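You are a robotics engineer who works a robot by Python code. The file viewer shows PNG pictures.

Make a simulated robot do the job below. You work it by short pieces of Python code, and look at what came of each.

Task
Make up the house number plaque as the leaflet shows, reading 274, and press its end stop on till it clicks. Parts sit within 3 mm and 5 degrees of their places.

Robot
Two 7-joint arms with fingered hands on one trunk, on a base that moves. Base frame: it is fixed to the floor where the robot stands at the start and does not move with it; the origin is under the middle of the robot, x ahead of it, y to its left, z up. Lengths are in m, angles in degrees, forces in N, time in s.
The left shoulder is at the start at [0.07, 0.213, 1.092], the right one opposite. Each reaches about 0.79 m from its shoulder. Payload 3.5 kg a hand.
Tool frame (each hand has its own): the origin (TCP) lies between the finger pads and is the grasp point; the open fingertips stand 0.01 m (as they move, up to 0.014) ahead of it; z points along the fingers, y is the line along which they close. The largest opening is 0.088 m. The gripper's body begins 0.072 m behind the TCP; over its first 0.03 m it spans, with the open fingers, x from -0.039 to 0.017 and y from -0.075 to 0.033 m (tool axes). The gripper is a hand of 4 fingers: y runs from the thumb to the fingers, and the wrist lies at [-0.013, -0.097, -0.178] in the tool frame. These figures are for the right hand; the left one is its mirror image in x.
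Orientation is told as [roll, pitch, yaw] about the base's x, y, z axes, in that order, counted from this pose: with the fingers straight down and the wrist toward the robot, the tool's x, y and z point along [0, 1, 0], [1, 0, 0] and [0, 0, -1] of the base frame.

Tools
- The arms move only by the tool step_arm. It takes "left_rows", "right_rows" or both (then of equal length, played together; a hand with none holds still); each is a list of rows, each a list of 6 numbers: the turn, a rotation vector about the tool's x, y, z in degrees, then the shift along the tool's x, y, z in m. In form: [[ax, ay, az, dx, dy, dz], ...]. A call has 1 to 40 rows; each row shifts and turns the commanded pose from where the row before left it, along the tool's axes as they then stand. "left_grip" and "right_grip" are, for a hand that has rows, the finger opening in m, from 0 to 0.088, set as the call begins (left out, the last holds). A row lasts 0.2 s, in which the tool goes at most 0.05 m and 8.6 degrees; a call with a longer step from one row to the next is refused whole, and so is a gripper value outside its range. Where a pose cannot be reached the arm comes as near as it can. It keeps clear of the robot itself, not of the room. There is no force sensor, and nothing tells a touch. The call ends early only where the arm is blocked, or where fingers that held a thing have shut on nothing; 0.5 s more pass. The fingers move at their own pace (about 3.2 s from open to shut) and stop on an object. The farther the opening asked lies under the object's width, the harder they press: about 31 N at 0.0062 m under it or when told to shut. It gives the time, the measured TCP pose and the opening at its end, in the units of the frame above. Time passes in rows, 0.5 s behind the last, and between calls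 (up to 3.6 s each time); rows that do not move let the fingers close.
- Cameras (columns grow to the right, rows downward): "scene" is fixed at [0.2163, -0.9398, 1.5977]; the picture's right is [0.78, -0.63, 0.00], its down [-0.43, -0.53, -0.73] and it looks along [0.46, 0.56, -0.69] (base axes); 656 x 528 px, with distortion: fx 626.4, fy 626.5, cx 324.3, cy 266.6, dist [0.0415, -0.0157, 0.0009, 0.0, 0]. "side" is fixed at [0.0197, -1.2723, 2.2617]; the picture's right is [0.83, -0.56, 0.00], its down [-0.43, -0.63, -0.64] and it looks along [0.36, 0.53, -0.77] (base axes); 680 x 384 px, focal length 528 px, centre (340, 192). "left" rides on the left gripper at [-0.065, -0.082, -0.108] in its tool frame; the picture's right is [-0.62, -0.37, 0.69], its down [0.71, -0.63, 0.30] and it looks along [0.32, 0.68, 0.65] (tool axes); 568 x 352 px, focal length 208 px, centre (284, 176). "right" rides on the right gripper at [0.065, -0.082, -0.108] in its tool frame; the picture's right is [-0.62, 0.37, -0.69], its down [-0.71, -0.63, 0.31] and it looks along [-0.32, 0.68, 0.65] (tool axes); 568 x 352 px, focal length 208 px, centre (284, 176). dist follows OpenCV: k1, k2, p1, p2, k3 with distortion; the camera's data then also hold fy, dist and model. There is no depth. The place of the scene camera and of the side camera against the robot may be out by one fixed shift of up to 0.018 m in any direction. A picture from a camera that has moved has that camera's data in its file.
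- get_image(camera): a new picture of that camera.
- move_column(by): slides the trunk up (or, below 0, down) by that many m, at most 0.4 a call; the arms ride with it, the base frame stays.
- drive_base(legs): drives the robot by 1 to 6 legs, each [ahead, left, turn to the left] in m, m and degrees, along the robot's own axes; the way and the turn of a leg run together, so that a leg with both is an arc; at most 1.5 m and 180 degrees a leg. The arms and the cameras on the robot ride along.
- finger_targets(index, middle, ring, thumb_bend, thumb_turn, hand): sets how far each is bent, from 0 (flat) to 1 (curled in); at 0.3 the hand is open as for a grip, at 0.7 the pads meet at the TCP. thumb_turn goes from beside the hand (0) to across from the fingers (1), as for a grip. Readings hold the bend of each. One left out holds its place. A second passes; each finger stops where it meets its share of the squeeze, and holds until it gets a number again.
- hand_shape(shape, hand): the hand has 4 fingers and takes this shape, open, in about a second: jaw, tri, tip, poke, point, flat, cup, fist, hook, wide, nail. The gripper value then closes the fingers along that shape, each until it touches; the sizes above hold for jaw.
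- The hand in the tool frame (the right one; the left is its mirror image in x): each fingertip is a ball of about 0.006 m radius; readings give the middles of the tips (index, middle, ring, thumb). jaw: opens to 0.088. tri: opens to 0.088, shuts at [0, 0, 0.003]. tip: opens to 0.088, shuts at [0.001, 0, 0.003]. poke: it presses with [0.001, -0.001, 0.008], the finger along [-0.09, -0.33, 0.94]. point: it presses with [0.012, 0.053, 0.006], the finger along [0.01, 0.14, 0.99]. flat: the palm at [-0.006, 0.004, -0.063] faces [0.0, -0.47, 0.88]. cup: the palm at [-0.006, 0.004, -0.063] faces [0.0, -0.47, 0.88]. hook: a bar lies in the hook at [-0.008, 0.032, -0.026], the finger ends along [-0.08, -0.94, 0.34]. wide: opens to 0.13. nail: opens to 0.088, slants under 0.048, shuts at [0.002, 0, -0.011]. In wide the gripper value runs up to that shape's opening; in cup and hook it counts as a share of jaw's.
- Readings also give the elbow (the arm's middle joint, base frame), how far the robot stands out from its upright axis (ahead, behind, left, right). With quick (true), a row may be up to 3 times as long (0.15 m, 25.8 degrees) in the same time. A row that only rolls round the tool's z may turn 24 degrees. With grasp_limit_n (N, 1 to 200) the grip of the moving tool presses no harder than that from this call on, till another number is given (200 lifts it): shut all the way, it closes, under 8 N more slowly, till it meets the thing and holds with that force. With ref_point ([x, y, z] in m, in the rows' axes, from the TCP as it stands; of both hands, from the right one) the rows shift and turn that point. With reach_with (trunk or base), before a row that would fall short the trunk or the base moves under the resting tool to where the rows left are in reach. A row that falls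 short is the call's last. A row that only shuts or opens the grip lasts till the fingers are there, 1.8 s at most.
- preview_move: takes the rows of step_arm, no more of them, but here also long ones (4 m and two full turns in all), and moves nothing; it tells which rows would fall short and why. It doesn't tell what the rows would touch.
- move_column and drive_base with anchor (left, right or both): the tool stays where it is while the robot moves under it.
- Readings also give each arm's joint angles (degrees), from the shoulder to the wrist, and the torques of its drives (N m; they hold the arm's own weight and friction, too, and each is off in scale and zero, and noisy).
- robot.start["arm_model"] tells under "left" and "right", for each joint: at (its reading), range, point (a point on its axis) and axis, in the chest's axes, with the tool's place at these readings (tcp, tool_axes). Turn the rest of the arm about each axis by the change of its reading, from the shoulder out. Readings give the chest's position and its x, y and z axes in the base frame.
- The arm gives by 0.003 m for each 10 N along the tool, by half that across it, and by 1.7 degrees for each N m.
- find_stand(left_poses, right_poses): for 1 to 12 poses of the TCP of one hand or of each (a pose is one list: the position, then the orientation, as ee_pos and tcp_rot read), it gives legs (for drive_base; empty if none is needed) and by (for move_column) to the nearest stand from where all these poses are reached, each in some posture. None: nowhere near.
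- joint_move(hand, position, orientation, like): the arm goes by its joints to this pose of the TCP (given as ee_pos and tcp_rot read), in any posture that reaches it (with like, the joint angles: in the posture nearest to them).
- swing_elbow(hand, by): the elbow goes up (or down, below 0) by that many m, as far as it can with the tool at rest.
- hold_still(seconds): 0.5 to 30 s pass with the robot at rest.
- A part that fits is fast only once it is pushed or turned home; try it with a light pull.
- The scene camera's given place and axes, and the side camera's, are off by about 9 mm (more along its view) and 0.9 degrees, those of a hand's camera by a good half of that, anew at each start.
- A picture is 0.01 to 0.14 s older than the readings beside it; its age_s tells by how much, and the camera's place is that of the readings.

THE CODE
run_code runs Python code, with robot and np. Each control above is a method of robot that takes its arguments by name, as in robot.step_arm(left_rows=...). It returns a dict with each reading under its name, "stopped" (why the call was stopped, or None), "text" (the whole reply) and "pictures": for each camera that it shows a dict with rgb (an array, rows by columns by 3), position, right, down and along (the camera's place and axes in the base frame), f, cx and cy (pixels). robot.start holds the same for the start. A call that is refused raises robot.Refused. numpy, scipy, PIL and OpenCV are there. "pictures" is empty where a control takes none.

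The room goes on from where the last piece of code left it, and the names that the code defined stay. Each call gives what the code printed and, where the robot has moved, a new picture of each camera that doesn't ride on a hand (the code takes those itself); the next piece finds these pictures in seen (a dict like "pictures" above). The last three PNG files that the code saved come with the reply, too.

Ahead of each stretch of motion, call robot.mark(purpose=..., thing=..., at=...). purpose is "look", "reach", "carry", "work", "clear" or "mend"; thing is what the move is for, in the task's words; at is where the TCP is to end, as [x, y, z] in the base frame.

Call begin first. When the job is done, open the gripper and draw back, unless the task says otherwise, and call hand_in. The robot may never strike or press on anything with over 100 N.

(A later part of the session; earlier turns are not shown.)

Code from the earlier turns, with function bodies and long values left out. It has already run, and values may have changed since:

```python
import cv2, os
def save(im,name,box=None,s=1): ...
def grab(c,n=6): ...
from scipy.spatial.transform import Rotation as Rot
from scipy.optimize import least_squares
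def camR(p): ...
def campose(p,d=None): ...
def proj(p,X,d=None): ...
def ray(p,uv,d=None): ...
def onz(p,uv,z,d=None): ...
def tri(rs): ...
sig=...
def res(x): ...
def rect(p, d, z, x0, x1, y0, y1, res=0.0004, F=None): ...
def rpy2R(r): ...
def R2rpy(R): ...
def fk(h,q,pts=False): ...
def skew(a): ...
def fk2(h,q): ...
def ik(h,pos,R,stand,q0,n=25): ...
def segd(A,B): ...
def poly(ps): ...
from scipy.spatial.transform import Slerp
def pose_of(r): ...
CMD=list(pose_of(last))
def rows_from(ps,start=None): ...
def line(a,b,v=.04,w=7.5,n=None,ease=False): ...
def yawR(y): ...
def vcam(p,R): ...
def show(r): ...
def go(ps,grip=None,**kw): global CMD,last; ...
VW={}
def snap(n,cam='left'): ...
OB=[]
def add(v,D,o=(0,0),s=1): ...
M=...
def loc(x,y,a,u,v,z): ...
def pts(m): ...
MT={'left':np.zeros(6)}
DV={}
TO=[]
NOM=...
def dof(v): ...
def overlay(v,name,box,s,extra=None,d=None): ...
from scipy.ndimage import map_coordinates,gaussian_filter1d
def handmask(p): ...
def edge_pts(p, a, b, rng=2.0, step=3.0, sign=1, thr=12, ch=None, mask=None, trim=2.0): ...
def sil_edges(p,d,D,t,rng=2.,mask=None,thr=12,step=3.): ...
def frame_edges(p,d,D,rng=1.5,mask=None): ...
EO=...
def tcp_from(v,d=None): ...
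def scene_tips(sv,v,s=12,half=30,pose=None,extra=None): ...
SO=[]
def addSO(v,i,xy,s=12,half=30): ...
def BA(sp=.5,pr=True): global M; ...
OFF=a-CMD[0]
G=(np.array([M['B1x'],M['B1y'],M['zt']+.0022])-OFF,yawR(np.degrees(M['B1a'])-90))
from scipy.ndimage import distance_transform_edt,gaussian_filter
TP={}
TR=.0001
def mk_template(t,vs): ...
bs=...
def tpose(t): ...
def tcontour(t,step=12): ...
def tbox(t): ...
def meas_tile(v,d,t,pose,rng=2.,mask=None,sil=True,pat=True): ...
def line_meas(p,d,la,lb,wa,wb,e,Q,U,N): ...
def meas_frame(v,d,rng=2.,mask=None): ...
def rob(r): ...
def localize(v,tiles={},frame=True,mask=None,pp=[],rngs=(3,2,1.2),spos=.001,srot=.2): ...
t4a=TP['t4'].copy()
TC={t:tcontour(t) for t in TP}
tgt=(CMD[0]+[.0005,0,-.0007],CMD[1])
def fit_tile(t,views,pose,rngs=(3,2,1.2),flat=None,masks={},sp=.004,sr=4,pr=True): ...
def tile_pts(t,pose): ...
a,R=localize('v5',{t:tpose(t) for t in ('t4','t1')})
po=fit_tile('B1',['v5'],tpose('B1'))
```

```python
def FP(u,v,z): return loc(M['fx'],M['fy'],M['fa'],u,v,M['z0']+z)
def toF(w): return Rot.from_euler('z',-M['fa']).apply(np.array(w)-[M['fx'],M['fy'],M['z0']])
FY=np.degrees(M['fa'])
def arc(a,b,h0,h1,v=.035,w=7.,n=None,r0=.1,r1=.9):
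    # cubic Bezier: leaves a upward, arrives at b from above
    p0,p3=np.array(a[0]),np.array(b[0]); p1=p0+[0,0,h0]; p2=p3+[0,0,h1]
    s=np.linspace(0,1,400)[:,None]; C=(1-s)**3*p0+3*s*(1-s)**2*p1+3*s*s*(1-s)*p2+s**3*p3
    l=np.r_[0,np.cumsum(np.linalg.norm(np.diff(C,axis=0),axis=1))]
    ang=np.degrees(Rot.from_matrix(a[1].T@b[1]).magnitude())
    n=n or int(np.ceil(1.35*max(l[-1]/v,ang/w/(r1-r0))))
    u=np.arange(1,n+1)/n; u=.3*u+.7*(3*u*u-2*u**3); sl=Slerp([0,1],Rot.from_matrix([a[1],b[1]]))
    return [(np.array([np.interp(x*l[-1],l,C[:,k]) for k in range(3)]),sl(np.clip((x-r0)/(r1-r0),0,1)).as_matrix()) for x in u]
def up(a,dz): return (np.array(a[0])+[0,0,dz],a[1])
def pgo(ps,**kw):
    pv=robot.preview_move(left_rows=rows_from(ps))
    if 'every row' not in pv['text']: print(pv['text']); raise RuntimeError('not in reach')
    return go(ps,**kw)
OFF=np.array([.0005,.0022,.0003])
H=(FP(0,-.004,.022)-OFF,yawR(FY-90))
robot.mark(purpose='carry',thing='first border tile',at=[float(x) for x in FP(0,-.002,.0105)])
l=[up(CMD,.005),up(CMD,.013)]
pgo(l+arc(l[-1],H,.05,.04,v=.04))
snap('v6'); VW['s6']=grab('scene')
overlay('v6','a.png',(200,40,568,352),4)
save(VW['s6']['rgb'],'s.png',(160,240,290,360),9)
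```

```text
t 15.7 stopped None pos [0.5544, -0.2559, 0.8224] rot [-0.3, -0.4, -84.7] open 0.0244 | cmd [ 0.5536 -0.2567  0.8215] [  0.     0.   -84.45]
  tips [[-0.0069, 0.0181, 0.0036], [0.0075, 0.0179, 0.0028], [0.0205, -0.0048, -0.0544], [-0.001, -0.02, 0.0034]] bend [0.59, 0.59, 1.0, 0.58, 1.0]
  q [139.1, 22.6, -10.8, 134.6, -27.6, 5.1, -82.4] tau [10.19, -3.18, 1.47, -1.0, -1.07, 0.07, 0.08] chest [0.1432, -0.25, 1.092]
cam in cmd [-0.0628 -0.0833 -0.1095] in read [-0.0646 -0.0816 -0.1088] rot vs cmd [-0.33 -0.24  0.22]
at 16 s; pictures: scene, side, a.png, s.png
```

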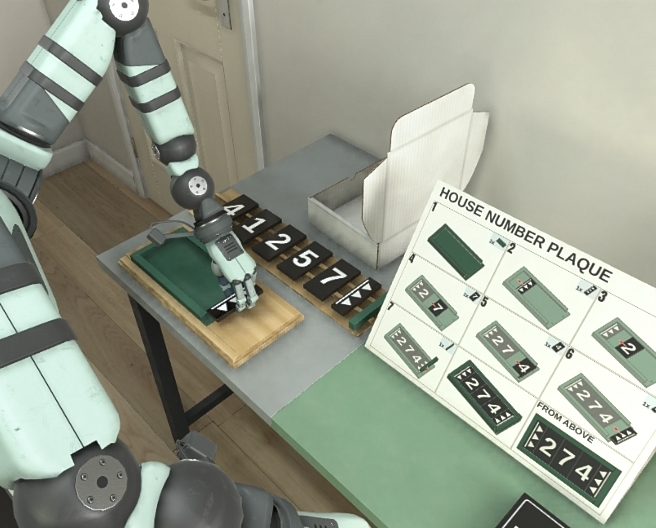

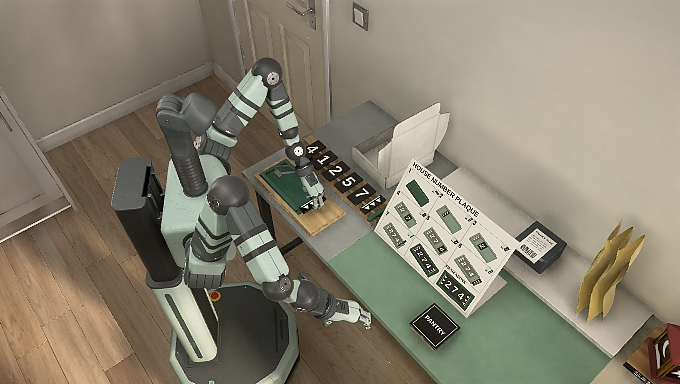

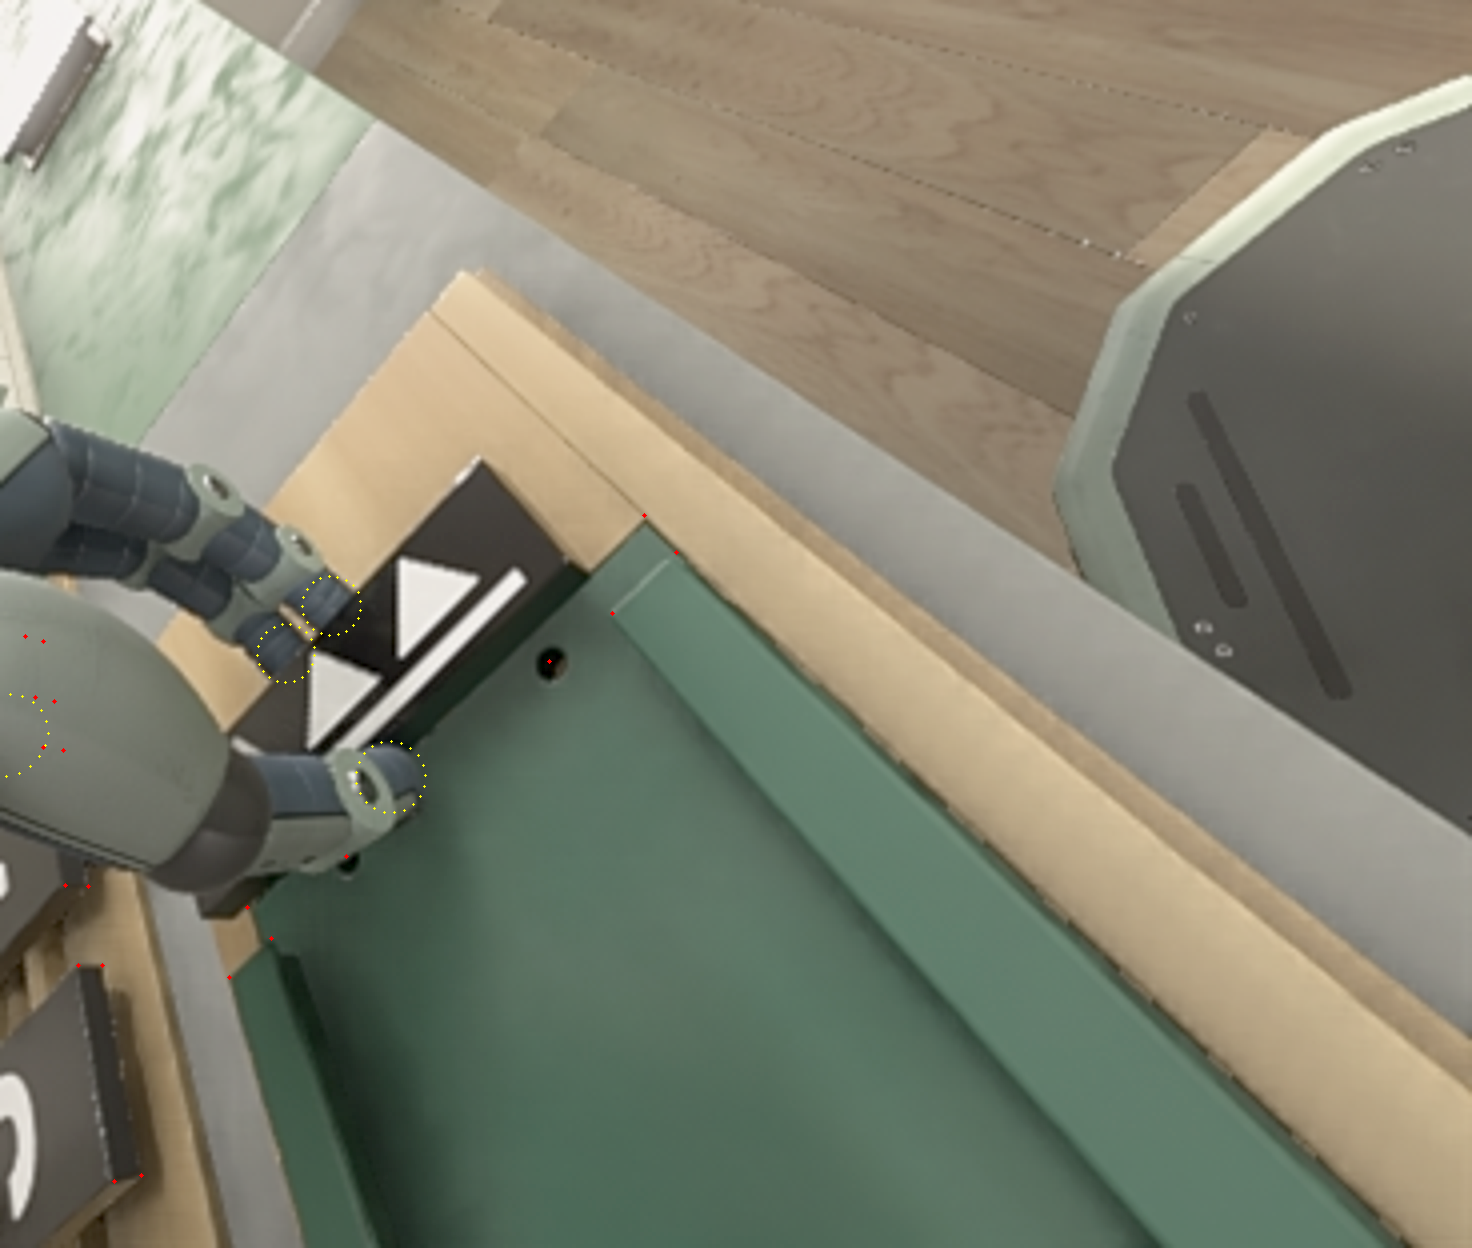

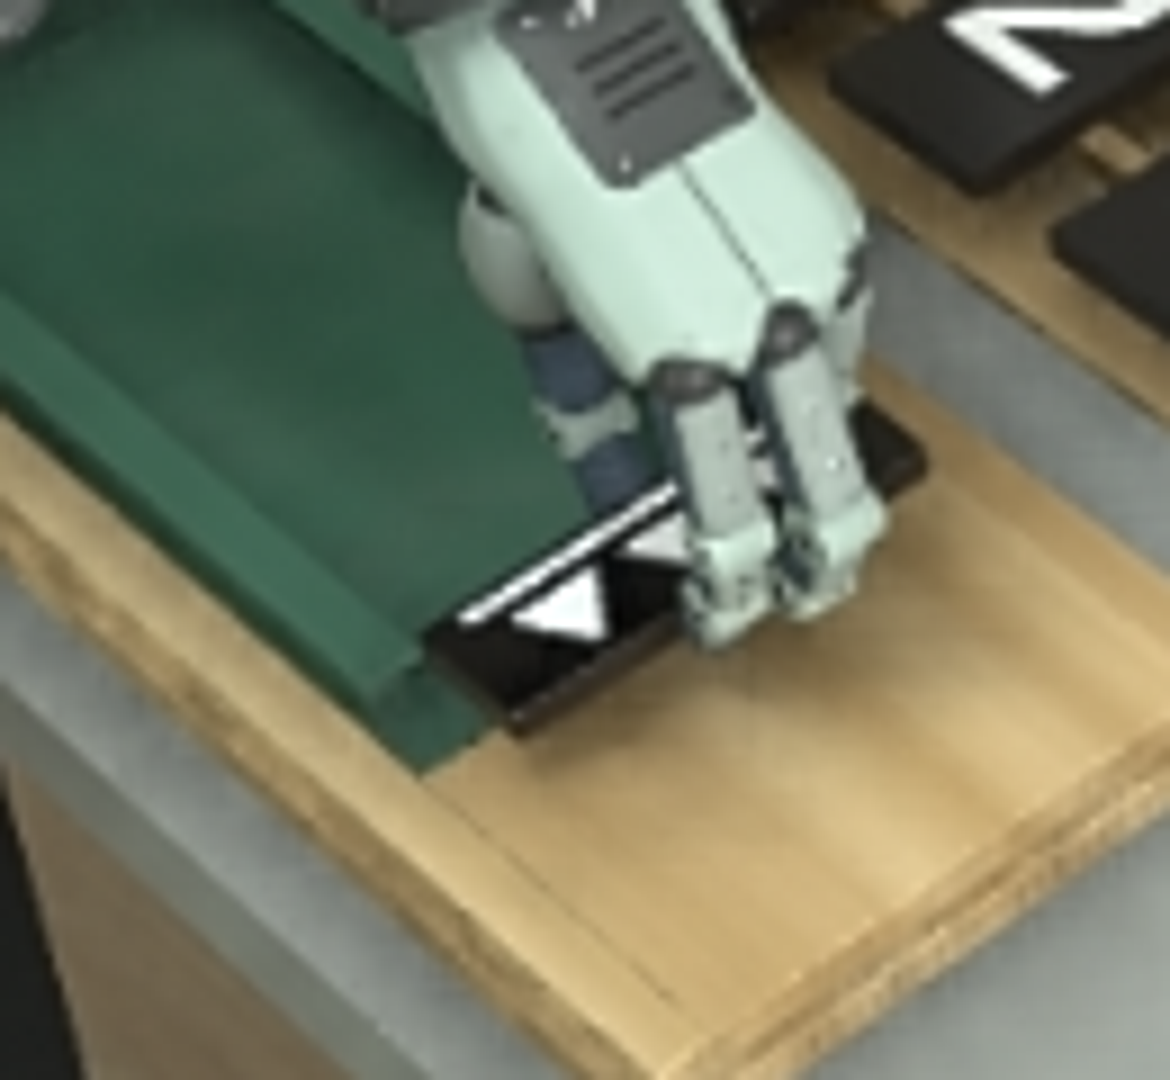

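```python
add('v6',dict(hN=(552.5,664),fN=(645,519),rNi=(613,612),rFo=(232,979),rFi=(272,944),t2NR=(80,968),t2NRb=(101,967),t2NL=(113,1183),t2NLb=(141,1176)),(200,40),4)
BA(pr=False)
def add_edges(v,ts):
    EO[:]=[e for e in EO if e[0]!=v]; D=pts(M); mk=handmask(VW[v])
    for t in ts: EO.extend([(v,)+e for e in sil_edges(VW[v],dof(v),D,t,1.5,mk,step=5)])
    EO.extend([(v,)+e for e in frame_edges(VW[v],dof(v),D,mask=mk)])
add_edges('v6',['t2']); BA()
a,R=tcp_from('v6'); print('tcp',toF(a),R2rpy(R),'off',a-CMD[0])
def in_hand(a,R,flip=False): return a+R@[0,0,.0016],R@np.array([[1,0,0],[0,-1,0],[0,0,-1.]])
po=fit_tile('B1',['v6'],in_hand(a,R)); print('in tool',R.T@(po[0]-a),'F',toF(po[0]))
po=fit_tile('B1',['v6','s6'],po); print('in tool',R.T@(po[0]-a),'F',toF(po[0]),'frame yaw',np.degrees(M['fa']))
for k,x in tbox('B1').items():
    if k[-1]=='b': print(k,toF(po[1]@x+po[0]))
ex=tile_pts('B1',po); ex.update({k:x for k,x in pts(M).items() if k[0] in 'hfr'})
overlay('v6','a.png',(235,140,395,300),8,ex)
overlay('s6','s.png',(190,265,280,335),13,ex,dof('s1'))
```

```text
cost 2050.5066350004686 1214
fx=0.5547 fy=-0.2539 fa=0.1018 z0=0.7967 h=0.0112 Wf=0.0606 wi=0.0465 ve=0.0176 Li=0.2263 Lo=0.2388 uh=0.0300 vh=0.0086 zt=0.7999 Lt=0.0499 Wd=0.0247 Wb=0.0148 T=0.0072 B1x=0.6956 B1y=0.0470 B1a=0.0969 t4x=0.7020 t4y=-0.0153 t4a=0.0998 t1x=0.7097 t1y=-0.0881 t1a=0.0988 t2x=0.7171 t2y=-0.1613 t2a=0.1124 t5x=0.7245 t5y=-0.2339 t5a=0.1008 t7x=0.7320 t7y=-0.3066 t7a=0.0995 B2x=0.7382 B2y=-0.3673 B2a=0.1035
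mount [ 0.0047 -0.0003 -0.0104] [ 0.1167  0.1186 -0.6128] [0.0005 0.0005 0.0006 0.0022 0.002  0.0021]
r0 [ 0.0018  0.0052 -0.0015] [ 0.0456 -0.4801 -0.3202]
s1 [ 0.0046  0.0115 -0.0015] [ 0.6369 -0.9695  0.2137]
v0 [ 0.0021 -0.0003  0.    ] [0.1598 0.1078 0.3312]
v1 [-0.0001 -0.0016  0.001 ] [0.3912 0.037  0.1241]
v2 [-0.0002  0.0007  0.0036] [0.4026 0.2727 0.4294]
v3 [0.001  0.0001 0.0018] [ 0.1652 -0.0954  0.6565]
v6 [ 0.0001 -0.0006 -0.0073] [-0.9444 -0.2124 -1.5228]
tcp [-0.0012  0.0046  0.0308] [ -0.8141  -0.3651 -82.9574] off [-0.0005  0.0072  0.006 ]
B1 n {'v6': 204} med err 0.20 sd [0.0003 0.0004 0.0006] [0.62 0.76 0.57] pos [ 0.5528 -0.2485  0.8265] rpy [ 0.04 -1.27  7.99]
in tool [-0.    -0.001  0.001] F [-0.0013  0.0056  0.0298]
B1 n {'v6': 203, 's6': 23} med err 0.20 sd [0.0002 0.0002 0.0003] [0.53 0.61 0.43] pos [ 0.5528 -0.2485  0.8265] rpy [ 0.08 -1.31  8.04]
in tool [-0.0001 -0.0011  0.0009] F [-0.0013  0.0056  0.0299] frame yaw 5.8340543150606035
B1NLb [-0.0516  0.0185  0.0216]
B1NRb [-0.0504 -0.0111  0.0216]
B1FLb [0.0481 0.0224 0.0239]
B1FRb [ 0.0493 -0.0073  0.0238]
at 16 s; pictures: a.png, s.png
```

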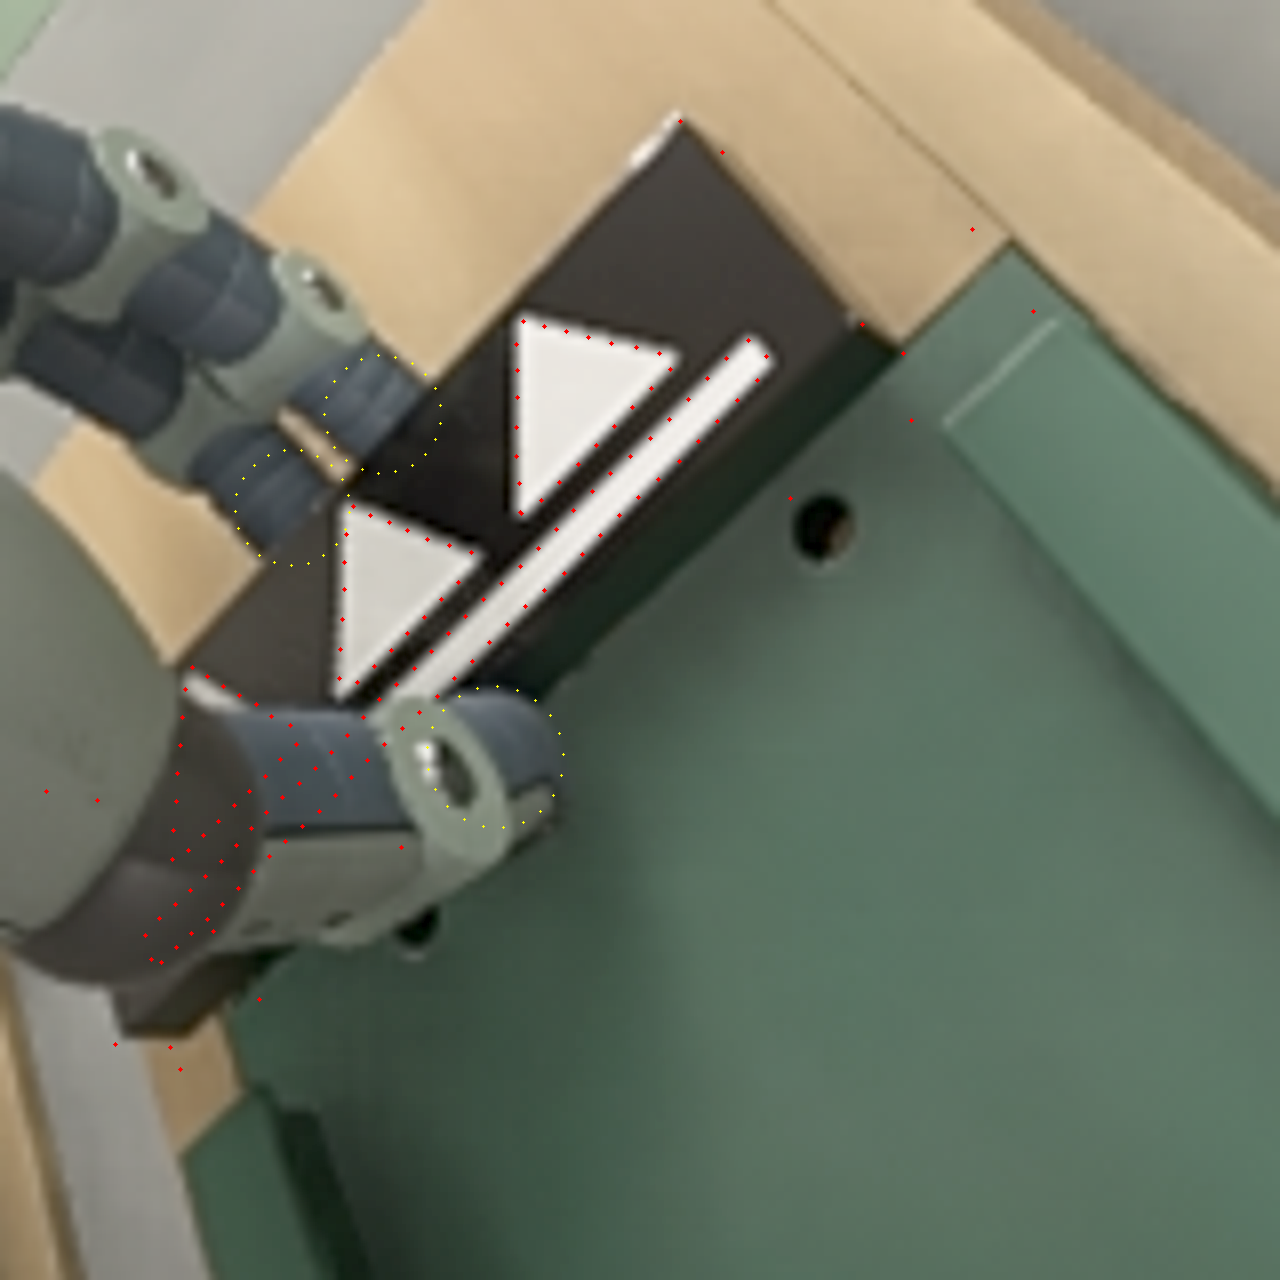

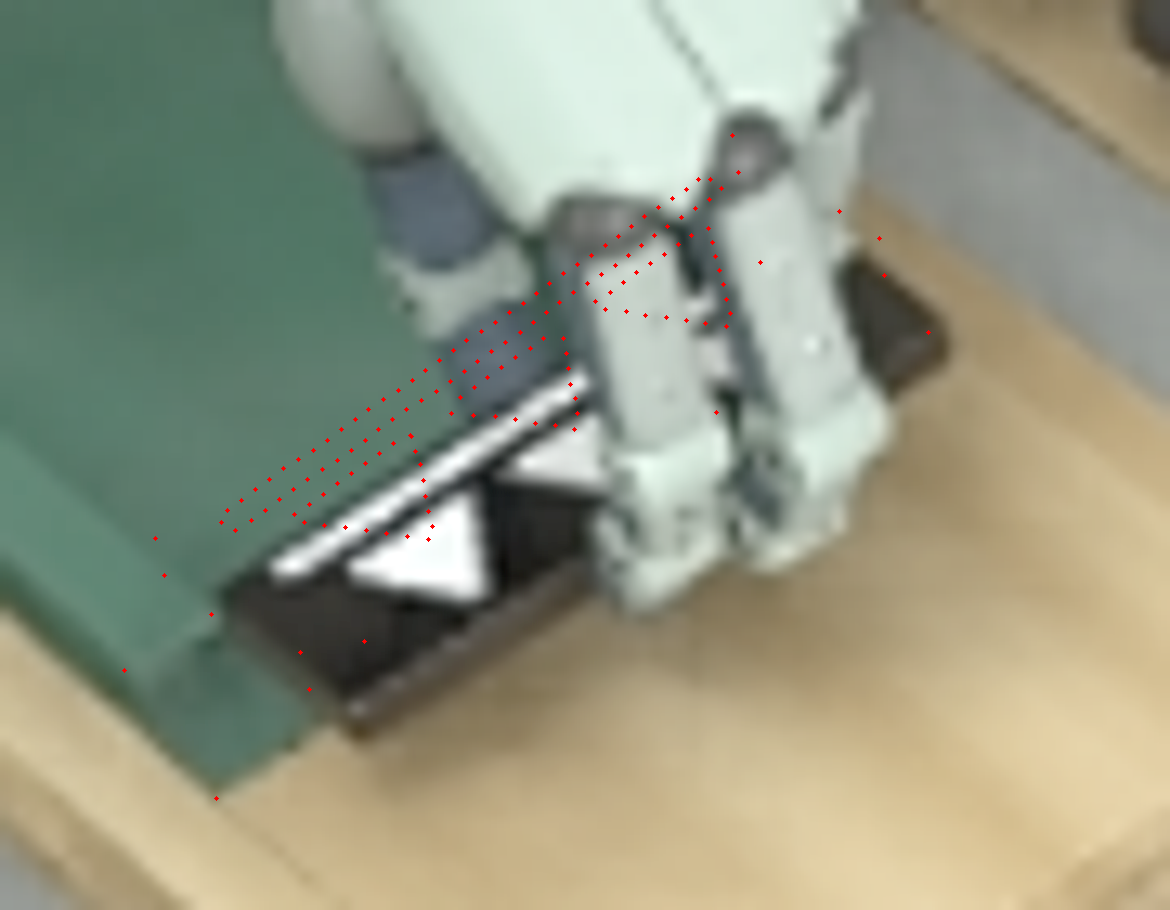

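```python
DV['v6']=np.zeros(6); D=pts(M)
for k in ('t2NR','t2NL','t5NR','t5NL'): print(k,(proj(VW['v6'],D[k],dof('v6'))-(200,40))*4)
OB[:]=[(v,k.replace('t2','t5') if v=='v6' else k,uv) for v,k,uv in OB]
EO[:]=[e for e in EO if e[0]!='v6']
BA(pr=False); add_edges('v6',['t5']); BA()
a,R=tcp_from('v6'); print('tcp',toF(a),R2rpy(R),'off',a-CMD[0])
def handmask(p):
    m=np.zeros((352,568),np.uint8)
    cv2.fillPoly(m,[np.int32([[0,180],[60,190],[190,135],[215,138],[225,175],[270,235],[280,258],[255,265],[230,268],[185,245],[120,330],[120,352],[0,352]])],1)
    tp=p['rd']['left_fingertips']; u=proj(NOM,np.array(tp),MT['left'])
    for i in (0,1): cv2.polylines(m,[np.int32([[215,160],[245,160+14*i],u[i]+[-8,-6],u[i]])],False,1,20)
    cv2.polylines(m,[np.int32([[260,245],u[3]+[-12,6]])],False,1,34); cv2.circle(m,tuple(int(x) for x in u[3]),12,1,-1)
    return m
def scenemask(v):
    a,R=tcp_from(v); m=np.zeros((528,656),np.uint8); tp=np.array(VW[v]['rd']['left_fingertips'])
    for i in (0,1,3):
        sg=1 if i<3 else -.4
        q=np.array([tp[i],tp[i]+[0,.012*sg,-.012],[tp[i][0],.045 if i<3 else -.035,-.035],[tp[i][0],.02 if i<3 else -.035,-.075]])
        cv2.polylines(m,[np.int32(proj(VW['s1'],q@R.T+a,dof('s1')))],False,1,11)
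    q=np.array([[x,y,z] for x in (-.018,.035) for y,z in ((.03,-.065),(-.04,-.07),(-.06,-.13),(-.01,-.13))])
    cv2.fillConvexPoly(m,cv2.convexHull(np.int32(proj(VW['s1'],q@R.T+a,dof('s1')))),1)
    return m
def report(t,po,v):
    a,R=tcp_from(v)
    print('in tool',R.T@(po[0]-a),'F',toF(po[0]),'rel rpy',(Rot.from_euler('z',-M['fa'])*Rot.from_matrix(po[1])).as_euler('xyz',degrees=True).round(2),'tcp F',toF(a))
    for k,x in tbox(t).items():
        if k[-1]=='b': print('  ',k,toF(po[1]@x+po[0]))
def both(t,po,v,s,box=(235,140,395,300),sbox=(185,255,285,345)):
    ex=tile_pts(t,po); ex.update({k:x for k,x in pts(M).items() if k[0] in 'hfric'})
    overlay(v,'a.png',box,int(1100/(box[2]-box[0])),ex); overlay(s,'s.png',sbox,int(1000/(sbox[2]-sbox[0])),ex,dof('s1'))
po=fit_tile('B1',['v6'],in_hand(a,R)); report('B1',po,'v6')
po=fit_tile('B1',['v6','s6'],po,masks={'s6':scenemask('v6')}); report('B1',po,'v6')
both('B1',po,'v6','s6')
```

```text
t2NR [ 135.5156 1280.5988]
t2NL [ 195.5746 1640.7837]
t5NR [ 82.6551 949.2707]
t5NL [ 116.1117 1156.788 ]
cost 344.56005429668267 1306
fx=0.5535 fy=-0.2501 fa=0.0967 z0=0.7997 h=0.0113 Wf=0.0601 wi=0.0463 ve=0.0157 Li=0.2253 Lo=0.2376 uh=0.0298 vh=0.0079 zt=0.8025 Lt=0.0495 Wd=0.0246 Wb=0.0147 T=0.0072 B1x=0.6950 B1y=0.0483 B1a=0.0917 t4x=0.7009 t4y=-0.0137 t4a=0.0948 t1x=0.7082 t1y=-0.0860 t1a=0.0943 t2x=0.7151 t2y=-0.1585 t2a=0.0969 t5x=0.7222 t5y=-0.2310 t5a=0.0965 t7x=0.7292 t7y=-0.3032 t7a=0.0940 B2x=0.7350 B2y=-0.3636 B2a=0.0974
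mount [ 0.0039  0.0015 -0.0092] [ 0.5853  0.4411 -0.0521] [0.0004 0.0005 0.0006 0.0021 0.0019 0.002 ]
r0 [ 0.0005  0.0009 -0.0035] [-0.199  -0.5805 -0.1775]
s1 [-0.0007  0.0089  0.0056] [ 0.6272 -0.9109  0.4805]
v0 [ 0.0005 -0.0007  0.0009] [-0.0974 -0.0377 -0.0282]
v1 [-0.      0.     -0.0002] [-0.0602  0.0288  0.0348]
v2 [-0.0003  0.0006  0.0004] [ 0.0967  0.2272 -0.0528]
v3 [ 0.0005 -0.0006 -0.0008] [ 0.0561 -0.2237  0.2196]
v6 [-0.0004  0.0001  0.0005] [ 0.0856  0.0572 -0.1569]
tcp [ 0.0011 -0.0066  0.0233] [ -0.419   -0.3903 -84.6457] off [0.0016 0.0001 0.0015]
B1 n {'v6': 223} med err 0.20 sd [0.0002 0.0003 0.0005] [0.56 0.6  0.41] pos [ 0.5555 -0.2557  0.8217] rpy [ 0.39 -0.9   5.08]
in tool [ 0.0004 -0.0009  0.0012] F [ 0.0015 -0.0057  0.0221] rel rpy [ 0.39 -0.9  -0.46] tcp F [ 0.0011 -0.0066  0.0233]
   B1NLb [-0.0478  0.0095  0.0142]
   B1NRb [-0.048 -0.02   0.014]
   B1FLb [0.0512 0.0087 0.0158]
   B1FRb [ 0.051  -0.0208  0.0155]
B1 n {'v6': 221, 's6': 67} med err 0.15 sd [0.0001 0.0002 0.0002] [0.46 0.37 0.28] pos [ 0.5548 -0.2547  0.823 ] rpy [ 1.5  -0.07  4.52]
in tool [-0.0002 -0.0019 -0.0001] F [ 0.0009 -0.0047  0.0233] rel rpy [ 1.5  -0.07 -1.02] tcp F [ 0.0011 -0.0066  0.0233]
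   B1NLb [-0.0483  0.0111  0.0165]
   B1NRb [-0.0488 -0.0183  0.0157]
   B1FLb [0.0507 0.0093 0.0166]
   B1FRb [ 0.0501 -0.0201  0.0158]
at 16 s; pictures: a.png, s.png
```

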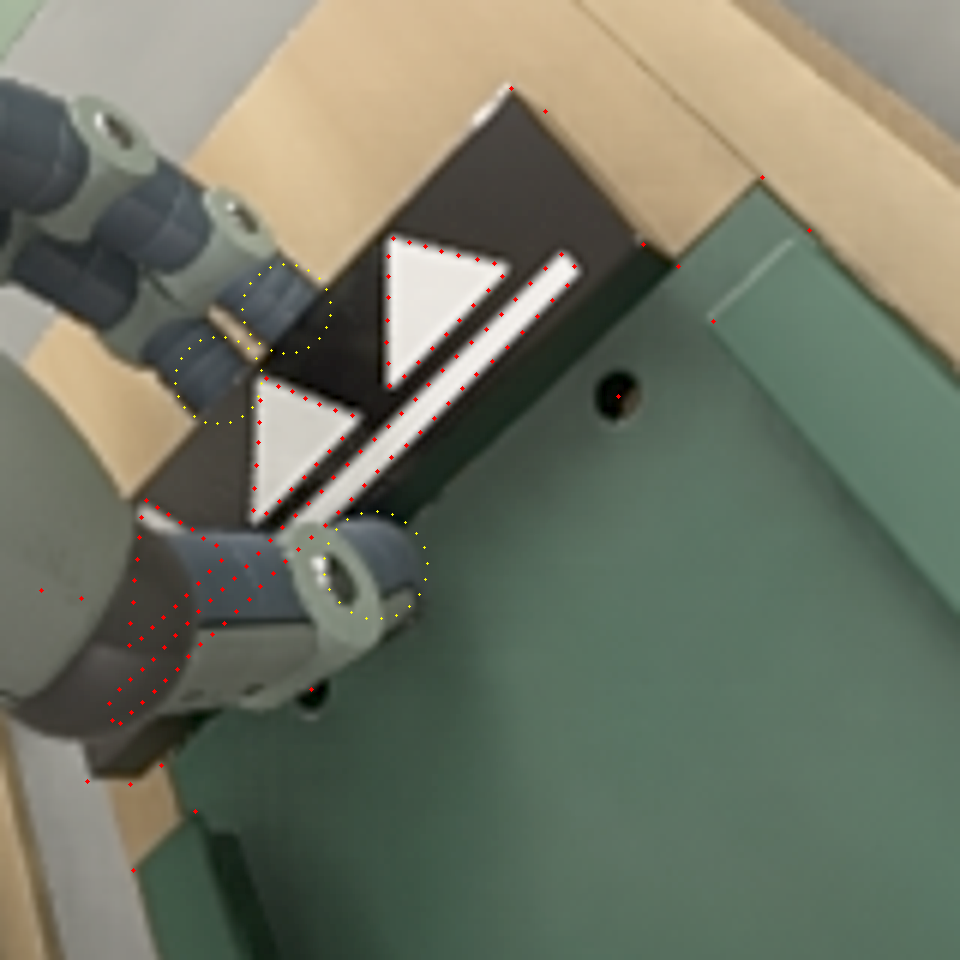

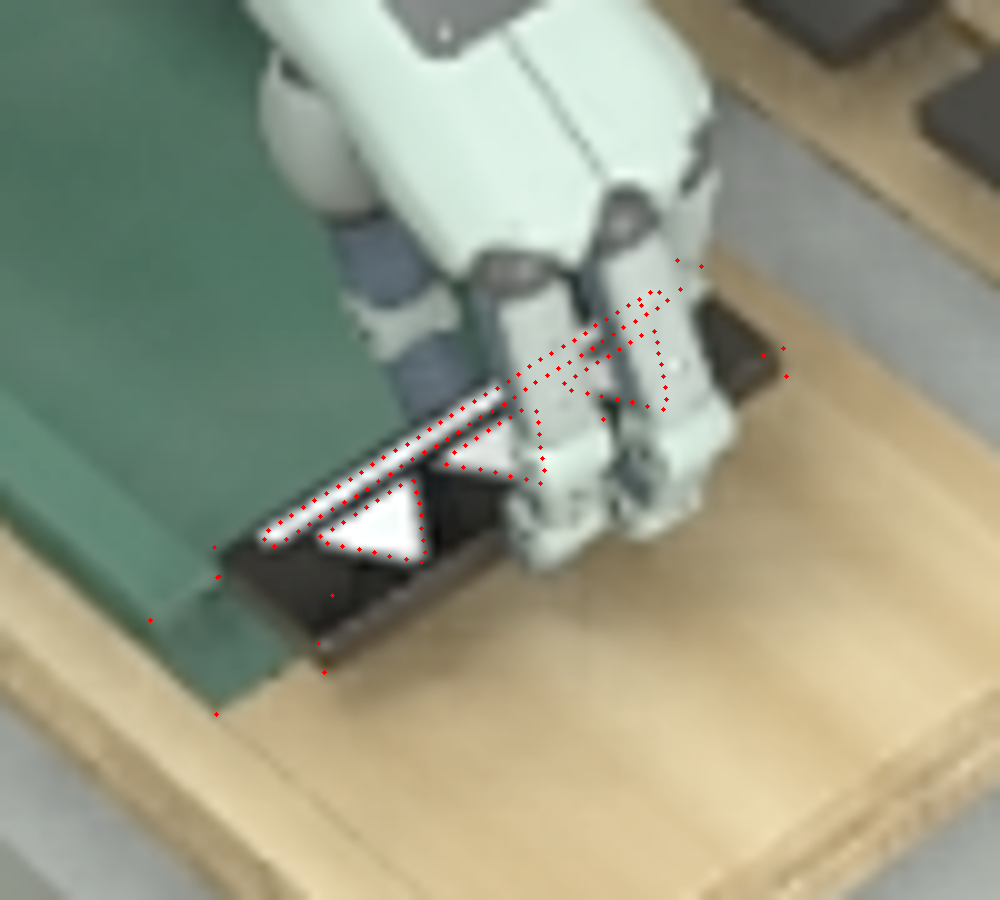

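```python
def Fv(u,v,z): return FP(u,v,z)-FP(0,0,0)
def Rz(d): return Rot.from_euler('z',d,degrees=True).as_matrix()
tgt=(CMD[0]+Fv(-.0012,.0025,-.0129),Rz(.6)@CMD[1])
go(line(CMD,tgt,n=4,ease=True))
snap('v7'); VW['s7']=grab('scene')
def find_hole(v,k,d=None,R=6):
    p=VW[v]; uv=proj(p,pts(M)[k],dof(v) if d is None else d); g=p['rgb'].astype(float); gr=g[...,1]-g[...,0]
    for it in range(3):
        x0,y0=int(uv[0]),int(uv[1]); w=gr[y0-R:y0+R+1,x0-R:x0+R+1]; bg=np.median(np.r_[w[0],w[-1],w[:,0],w[:,-1]]); m=np.clip((.8-w/bg)/.5,0,1)
        yy,xx=np.mgrid[y0-R:y0+R+1,x0-R:x0+R+1]; uv=np.array([(xx*m).sum(),(yy*m).sum()])/m.sum()+.5
    return pts(M)[k],uv
print(find_hole('v6','hN'),np.array([552.5,664])/4+(200,40))
a,R=localize('v7',{t:tpose(t) for t in ('t5',)},pp=[find_hole('v7','hN')])
po=fit_tile('B1',['v7'],in_hand(a,R)); report('B1',po,'v7')
po=fit_tile('B1',['v7','s7'],po,masks={'s7':scenemask('v7')}); report('B1',po,'v7')
both('B1',po,'v7','s7')
```

```text
t 17.7 stopped None pos [0.5532, -0.2528, 0.8086] rot [-0.3, -0.2, -83.7] open 0.0245 | cmd [ 0.5521 -0.2543  0.8086] [  0.     0.   -83.85]
  tips [[-0.0069, 0.0181, 0.0036], [0.0078, 0.0178, 0.0031], [0.0205, -0.0048, -0.0544], [-0.001, -0.02, 0.0034]] bend [0.59, 0.59, 1.0, 0.58, 1.0]
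  q [136.2, 23.6, -10.6, 134.3, -28.1, 7.3, -83.7] tau [10.02, -2.36, 1.25, -0.72, -1.06, 0.03, 0.02] chest [0.143, -0.2501, 1.092]
cam in cmd [-0.0641 -0.0836 -0.1085] in read [-0.0657 -0.082  -0.1084] rot vs cmd [-0.26 -0.34 -0.15]
(array([ 0.5231, -0.2451,  0.7997]), array([337.5944, 205.7183])) [338.125 206.   ]
v7 n 285 med err 0.20 d [-0.0013  0.0007  0.0008] [ 0.05  0.15 -0.01] tcp [ 0.5537 -0.2534  0.809 ] [ -0.45  -0.19 -83.77] minus cmd [0.0015 0.0009 0.0004]
B1 n {'v7': 201} med err 0.20 sd [0.0002 0.0004 0.0005] [0.57 0.62 0.43] pos [ 0.5541 -0.2527  0.8075] rpy [ 0.14 -1.17  6.14]
in tool [ 0.0005 -0.0006  0.0015] F [ 0.0004 -0.0026  0.0078] rel rpy [ 0.14 -1.17  0.6 ] tcp F [-0.0001 -0.0033  0.0093]
   B1NLb [-0.0491  0.0116 -0.0003]
   B1NRb [-0.0488 -0.0179 -0.0004]
   B1FLb [0.0499 0.0126 0.0017]
   B1FRb [ 0.0502 -0.0168  0.0016]
B1 n {'v7': 198, 's7': 30} med err 0.20 sd [0.0001 0.0002 0.0003] [0.5  0.48 0.33] pos [ 0.5545 -0.2533  0.8067] rpy [-0.63 -1.93  6.7 ]
in tool [ 0.0009 -0.      0.0023] F [ 0.0007 -0.0033  0.007 ] rel rpy [-0.63 -1.93  1.16] tcp F [-0.0001 -0.0033  0.0093]
   B1NLb [-0.0488  0.0104 -0.002 ]
   B1NRb [-0.0482 -0.0191 -0.0016]
   B1FLb [0.0501 0.0124 0.0014]
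   B1FRb [ 0.0507 -0.0171  0.0017]
at 18 s; pictures: scene, side, a.png, s.png
```

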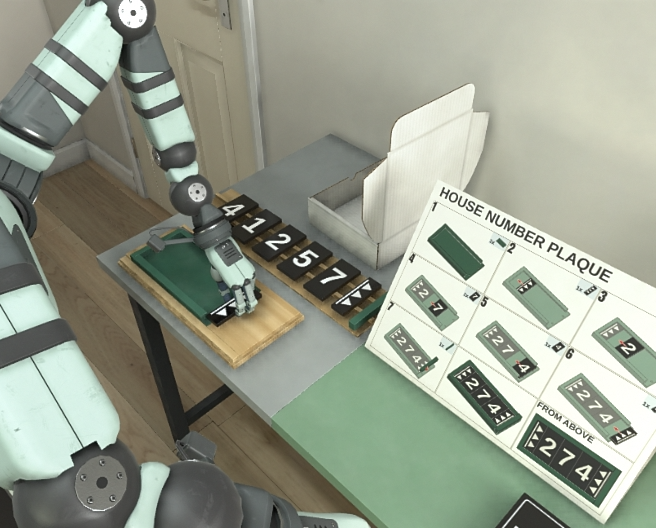

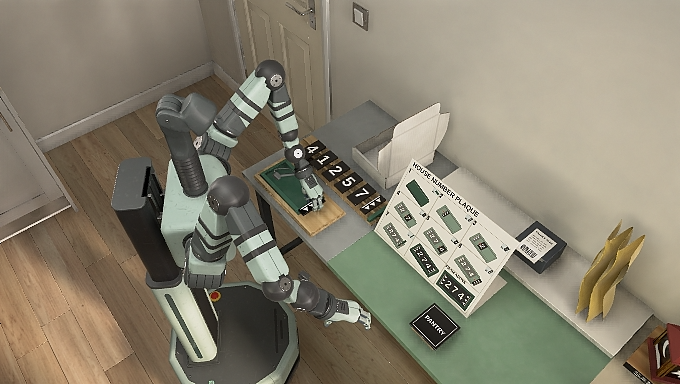

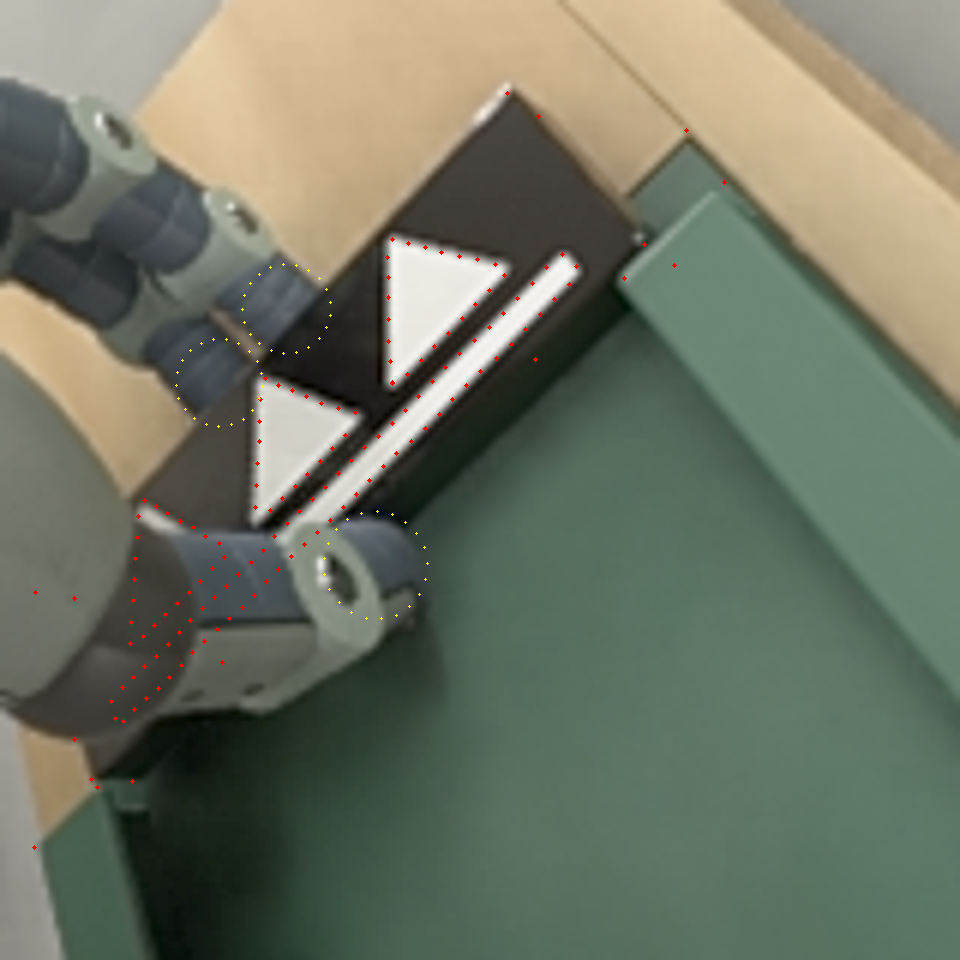

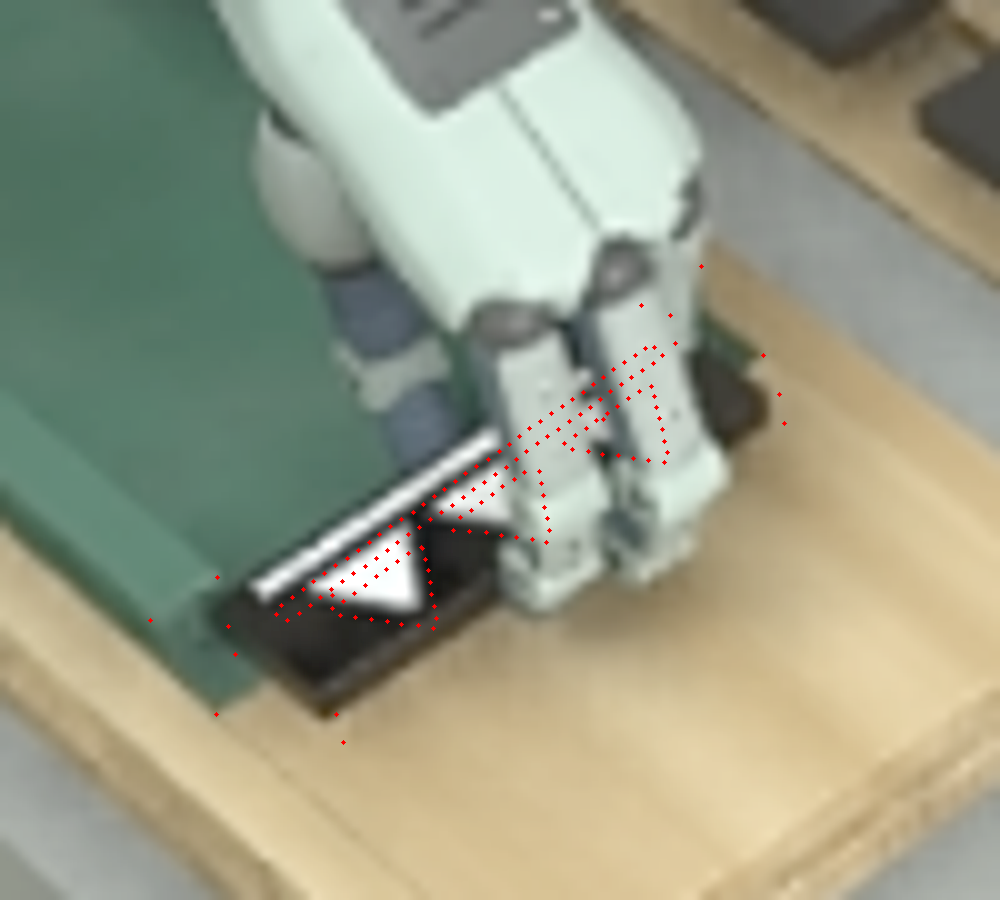

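```python
def coarse(t,v,po,dirs,rngs,mask=None,step=.0005):
    d=dof('s1' if v[0]=='s' else v); w=M['Wb'] if t[0]=='B' else M['Wd']
    uu,vv=np.meshgrid(np.arange(-.048,.048,.001),np.arange(-w+.001,w-.0005,.001),indexing='ij'); q=np.stack([uu,vv,0*uu],-1).reshape(-1,3)
    tm=1/(1+np.exp(TP[t][((.05-q[:,0])/TR).astype(int),((.03-q[:,1])/TR).astype(int)]/.0006))
    g=VW[v]['rgb'].astype(float).min(2); best=(-9,None)
    import itertools
    for c in itertools.product(*[np.arange(-r,r+1e-9,step) for r in rngs]):
        sh=np.array(c)@np.array(dirs); uv=proj(VW[v],q@po[1].T+po[0]+sh,d)-.5
        ok=np.ones(len(q),bool) if mask is None else map_coordinates(mask,[uv[:,1],uv[:,0]],order=0)==0
        s=np.corrcoef(map_coordinates(g,[uv[ok,1],uv[ok,0]],order=1),tm[ok])[0,1]
        if s>best[0]: best=(s,sh)
    print('coarse',round(best[0],2),best[1]); return po[0]+best[1],po[1]
def held(t,v,s,po=None,flip=False):
    a,R=tcp_from(v); po=po or in_hand(a,R)
    if flip: po=(po[0],po[1]@Rz(180))
    po=fit_tile(t,[v],po); report(t,po,v)
    ry=po[0]-campose(VW[v],dof(v))[1]; ry/=np.linalg.norm(ry); mk=scenemask(v)
    po=coarse(t,s,po,[ry],[.005],mk)
    po=fit_tile(t,[v,s],po,masks={s:mk},rngs=(1.5,1.2,1.0)); report(t,po,v); return po
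D=pts(M); DV['v7']=np.zeros(6)
a,R=localize('v7',{t:tpose(t) for t in ('t5',)},pp=[(D[k],np.array(x)/6+(235,140)) for k,x in dict(fN=(688,136),rNi=(619,277),rFo=(40,848)).items()])
po=held('B1','v7','s7'); both('B1',po,'v7','s7')
```

```text
v7 n 309 med err 0.20 d [-0.0014  0.0008  0.0005] [ 0.12  0.17 -0.04] tcp [ 0.5536 -0.2533  0.8092] [ -0.51  -0.23 -83.8 ] minus cmd [0.0015 0.001  0.0007]
B1 n {'v7': 201} med err 0.20 sd [0.0002 0.0004 0.0005] [0.57 0.62 0.43] pos [ 0.5541 -0.2526  0.8077] rpy [ 0.1  -1.11  6.12]
in tool [ 0.0005 -0.0006  0.0015] F [ 0.0004 -0.0026  0.0081] rel rpy [ 0.1  -1.11  0.57] tcp F [-0.0002 -0.0032  0.0096]
   B1NLb [-0.0491  0.0117 -0.0001]
   B1NRb [-0.0488 -0.0178 -0.0001]
   B1FLb [0.0498 0.0127 0.0019]
   B1FRb [ 0.0501 -0.0168  0.0018]
coarse 0.93 [-0.0017  0.0018  0.0025]
B1 n {'v7': 187, 's7': 71} med err 0.12 sd [0.0001 0.0002 0.0002] [0.46 0.4  0.31] pos [ 0.553  -0.2512  0.8096] rpy [ 1.59 -0.11  5.41]
in tool [-0.0004 -0.0021 -0.0004] F [-0.0006 -0.0011  0.0099] rel rpy [ 1.59 -0.11 -0.13] tcp F [-0.0002 -0.0032  0.0096]
   B1NLb [-0.0501  0.014   0.0031]
   B1NRb [-0.0501 -0.0155  0.0022]
   B1FLb [0.0489 0.0137 0.0033]
   B1FRb [ 0.0489 -0.0157  0.0024]
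at 18 s; pictures: a.png, s.png
```

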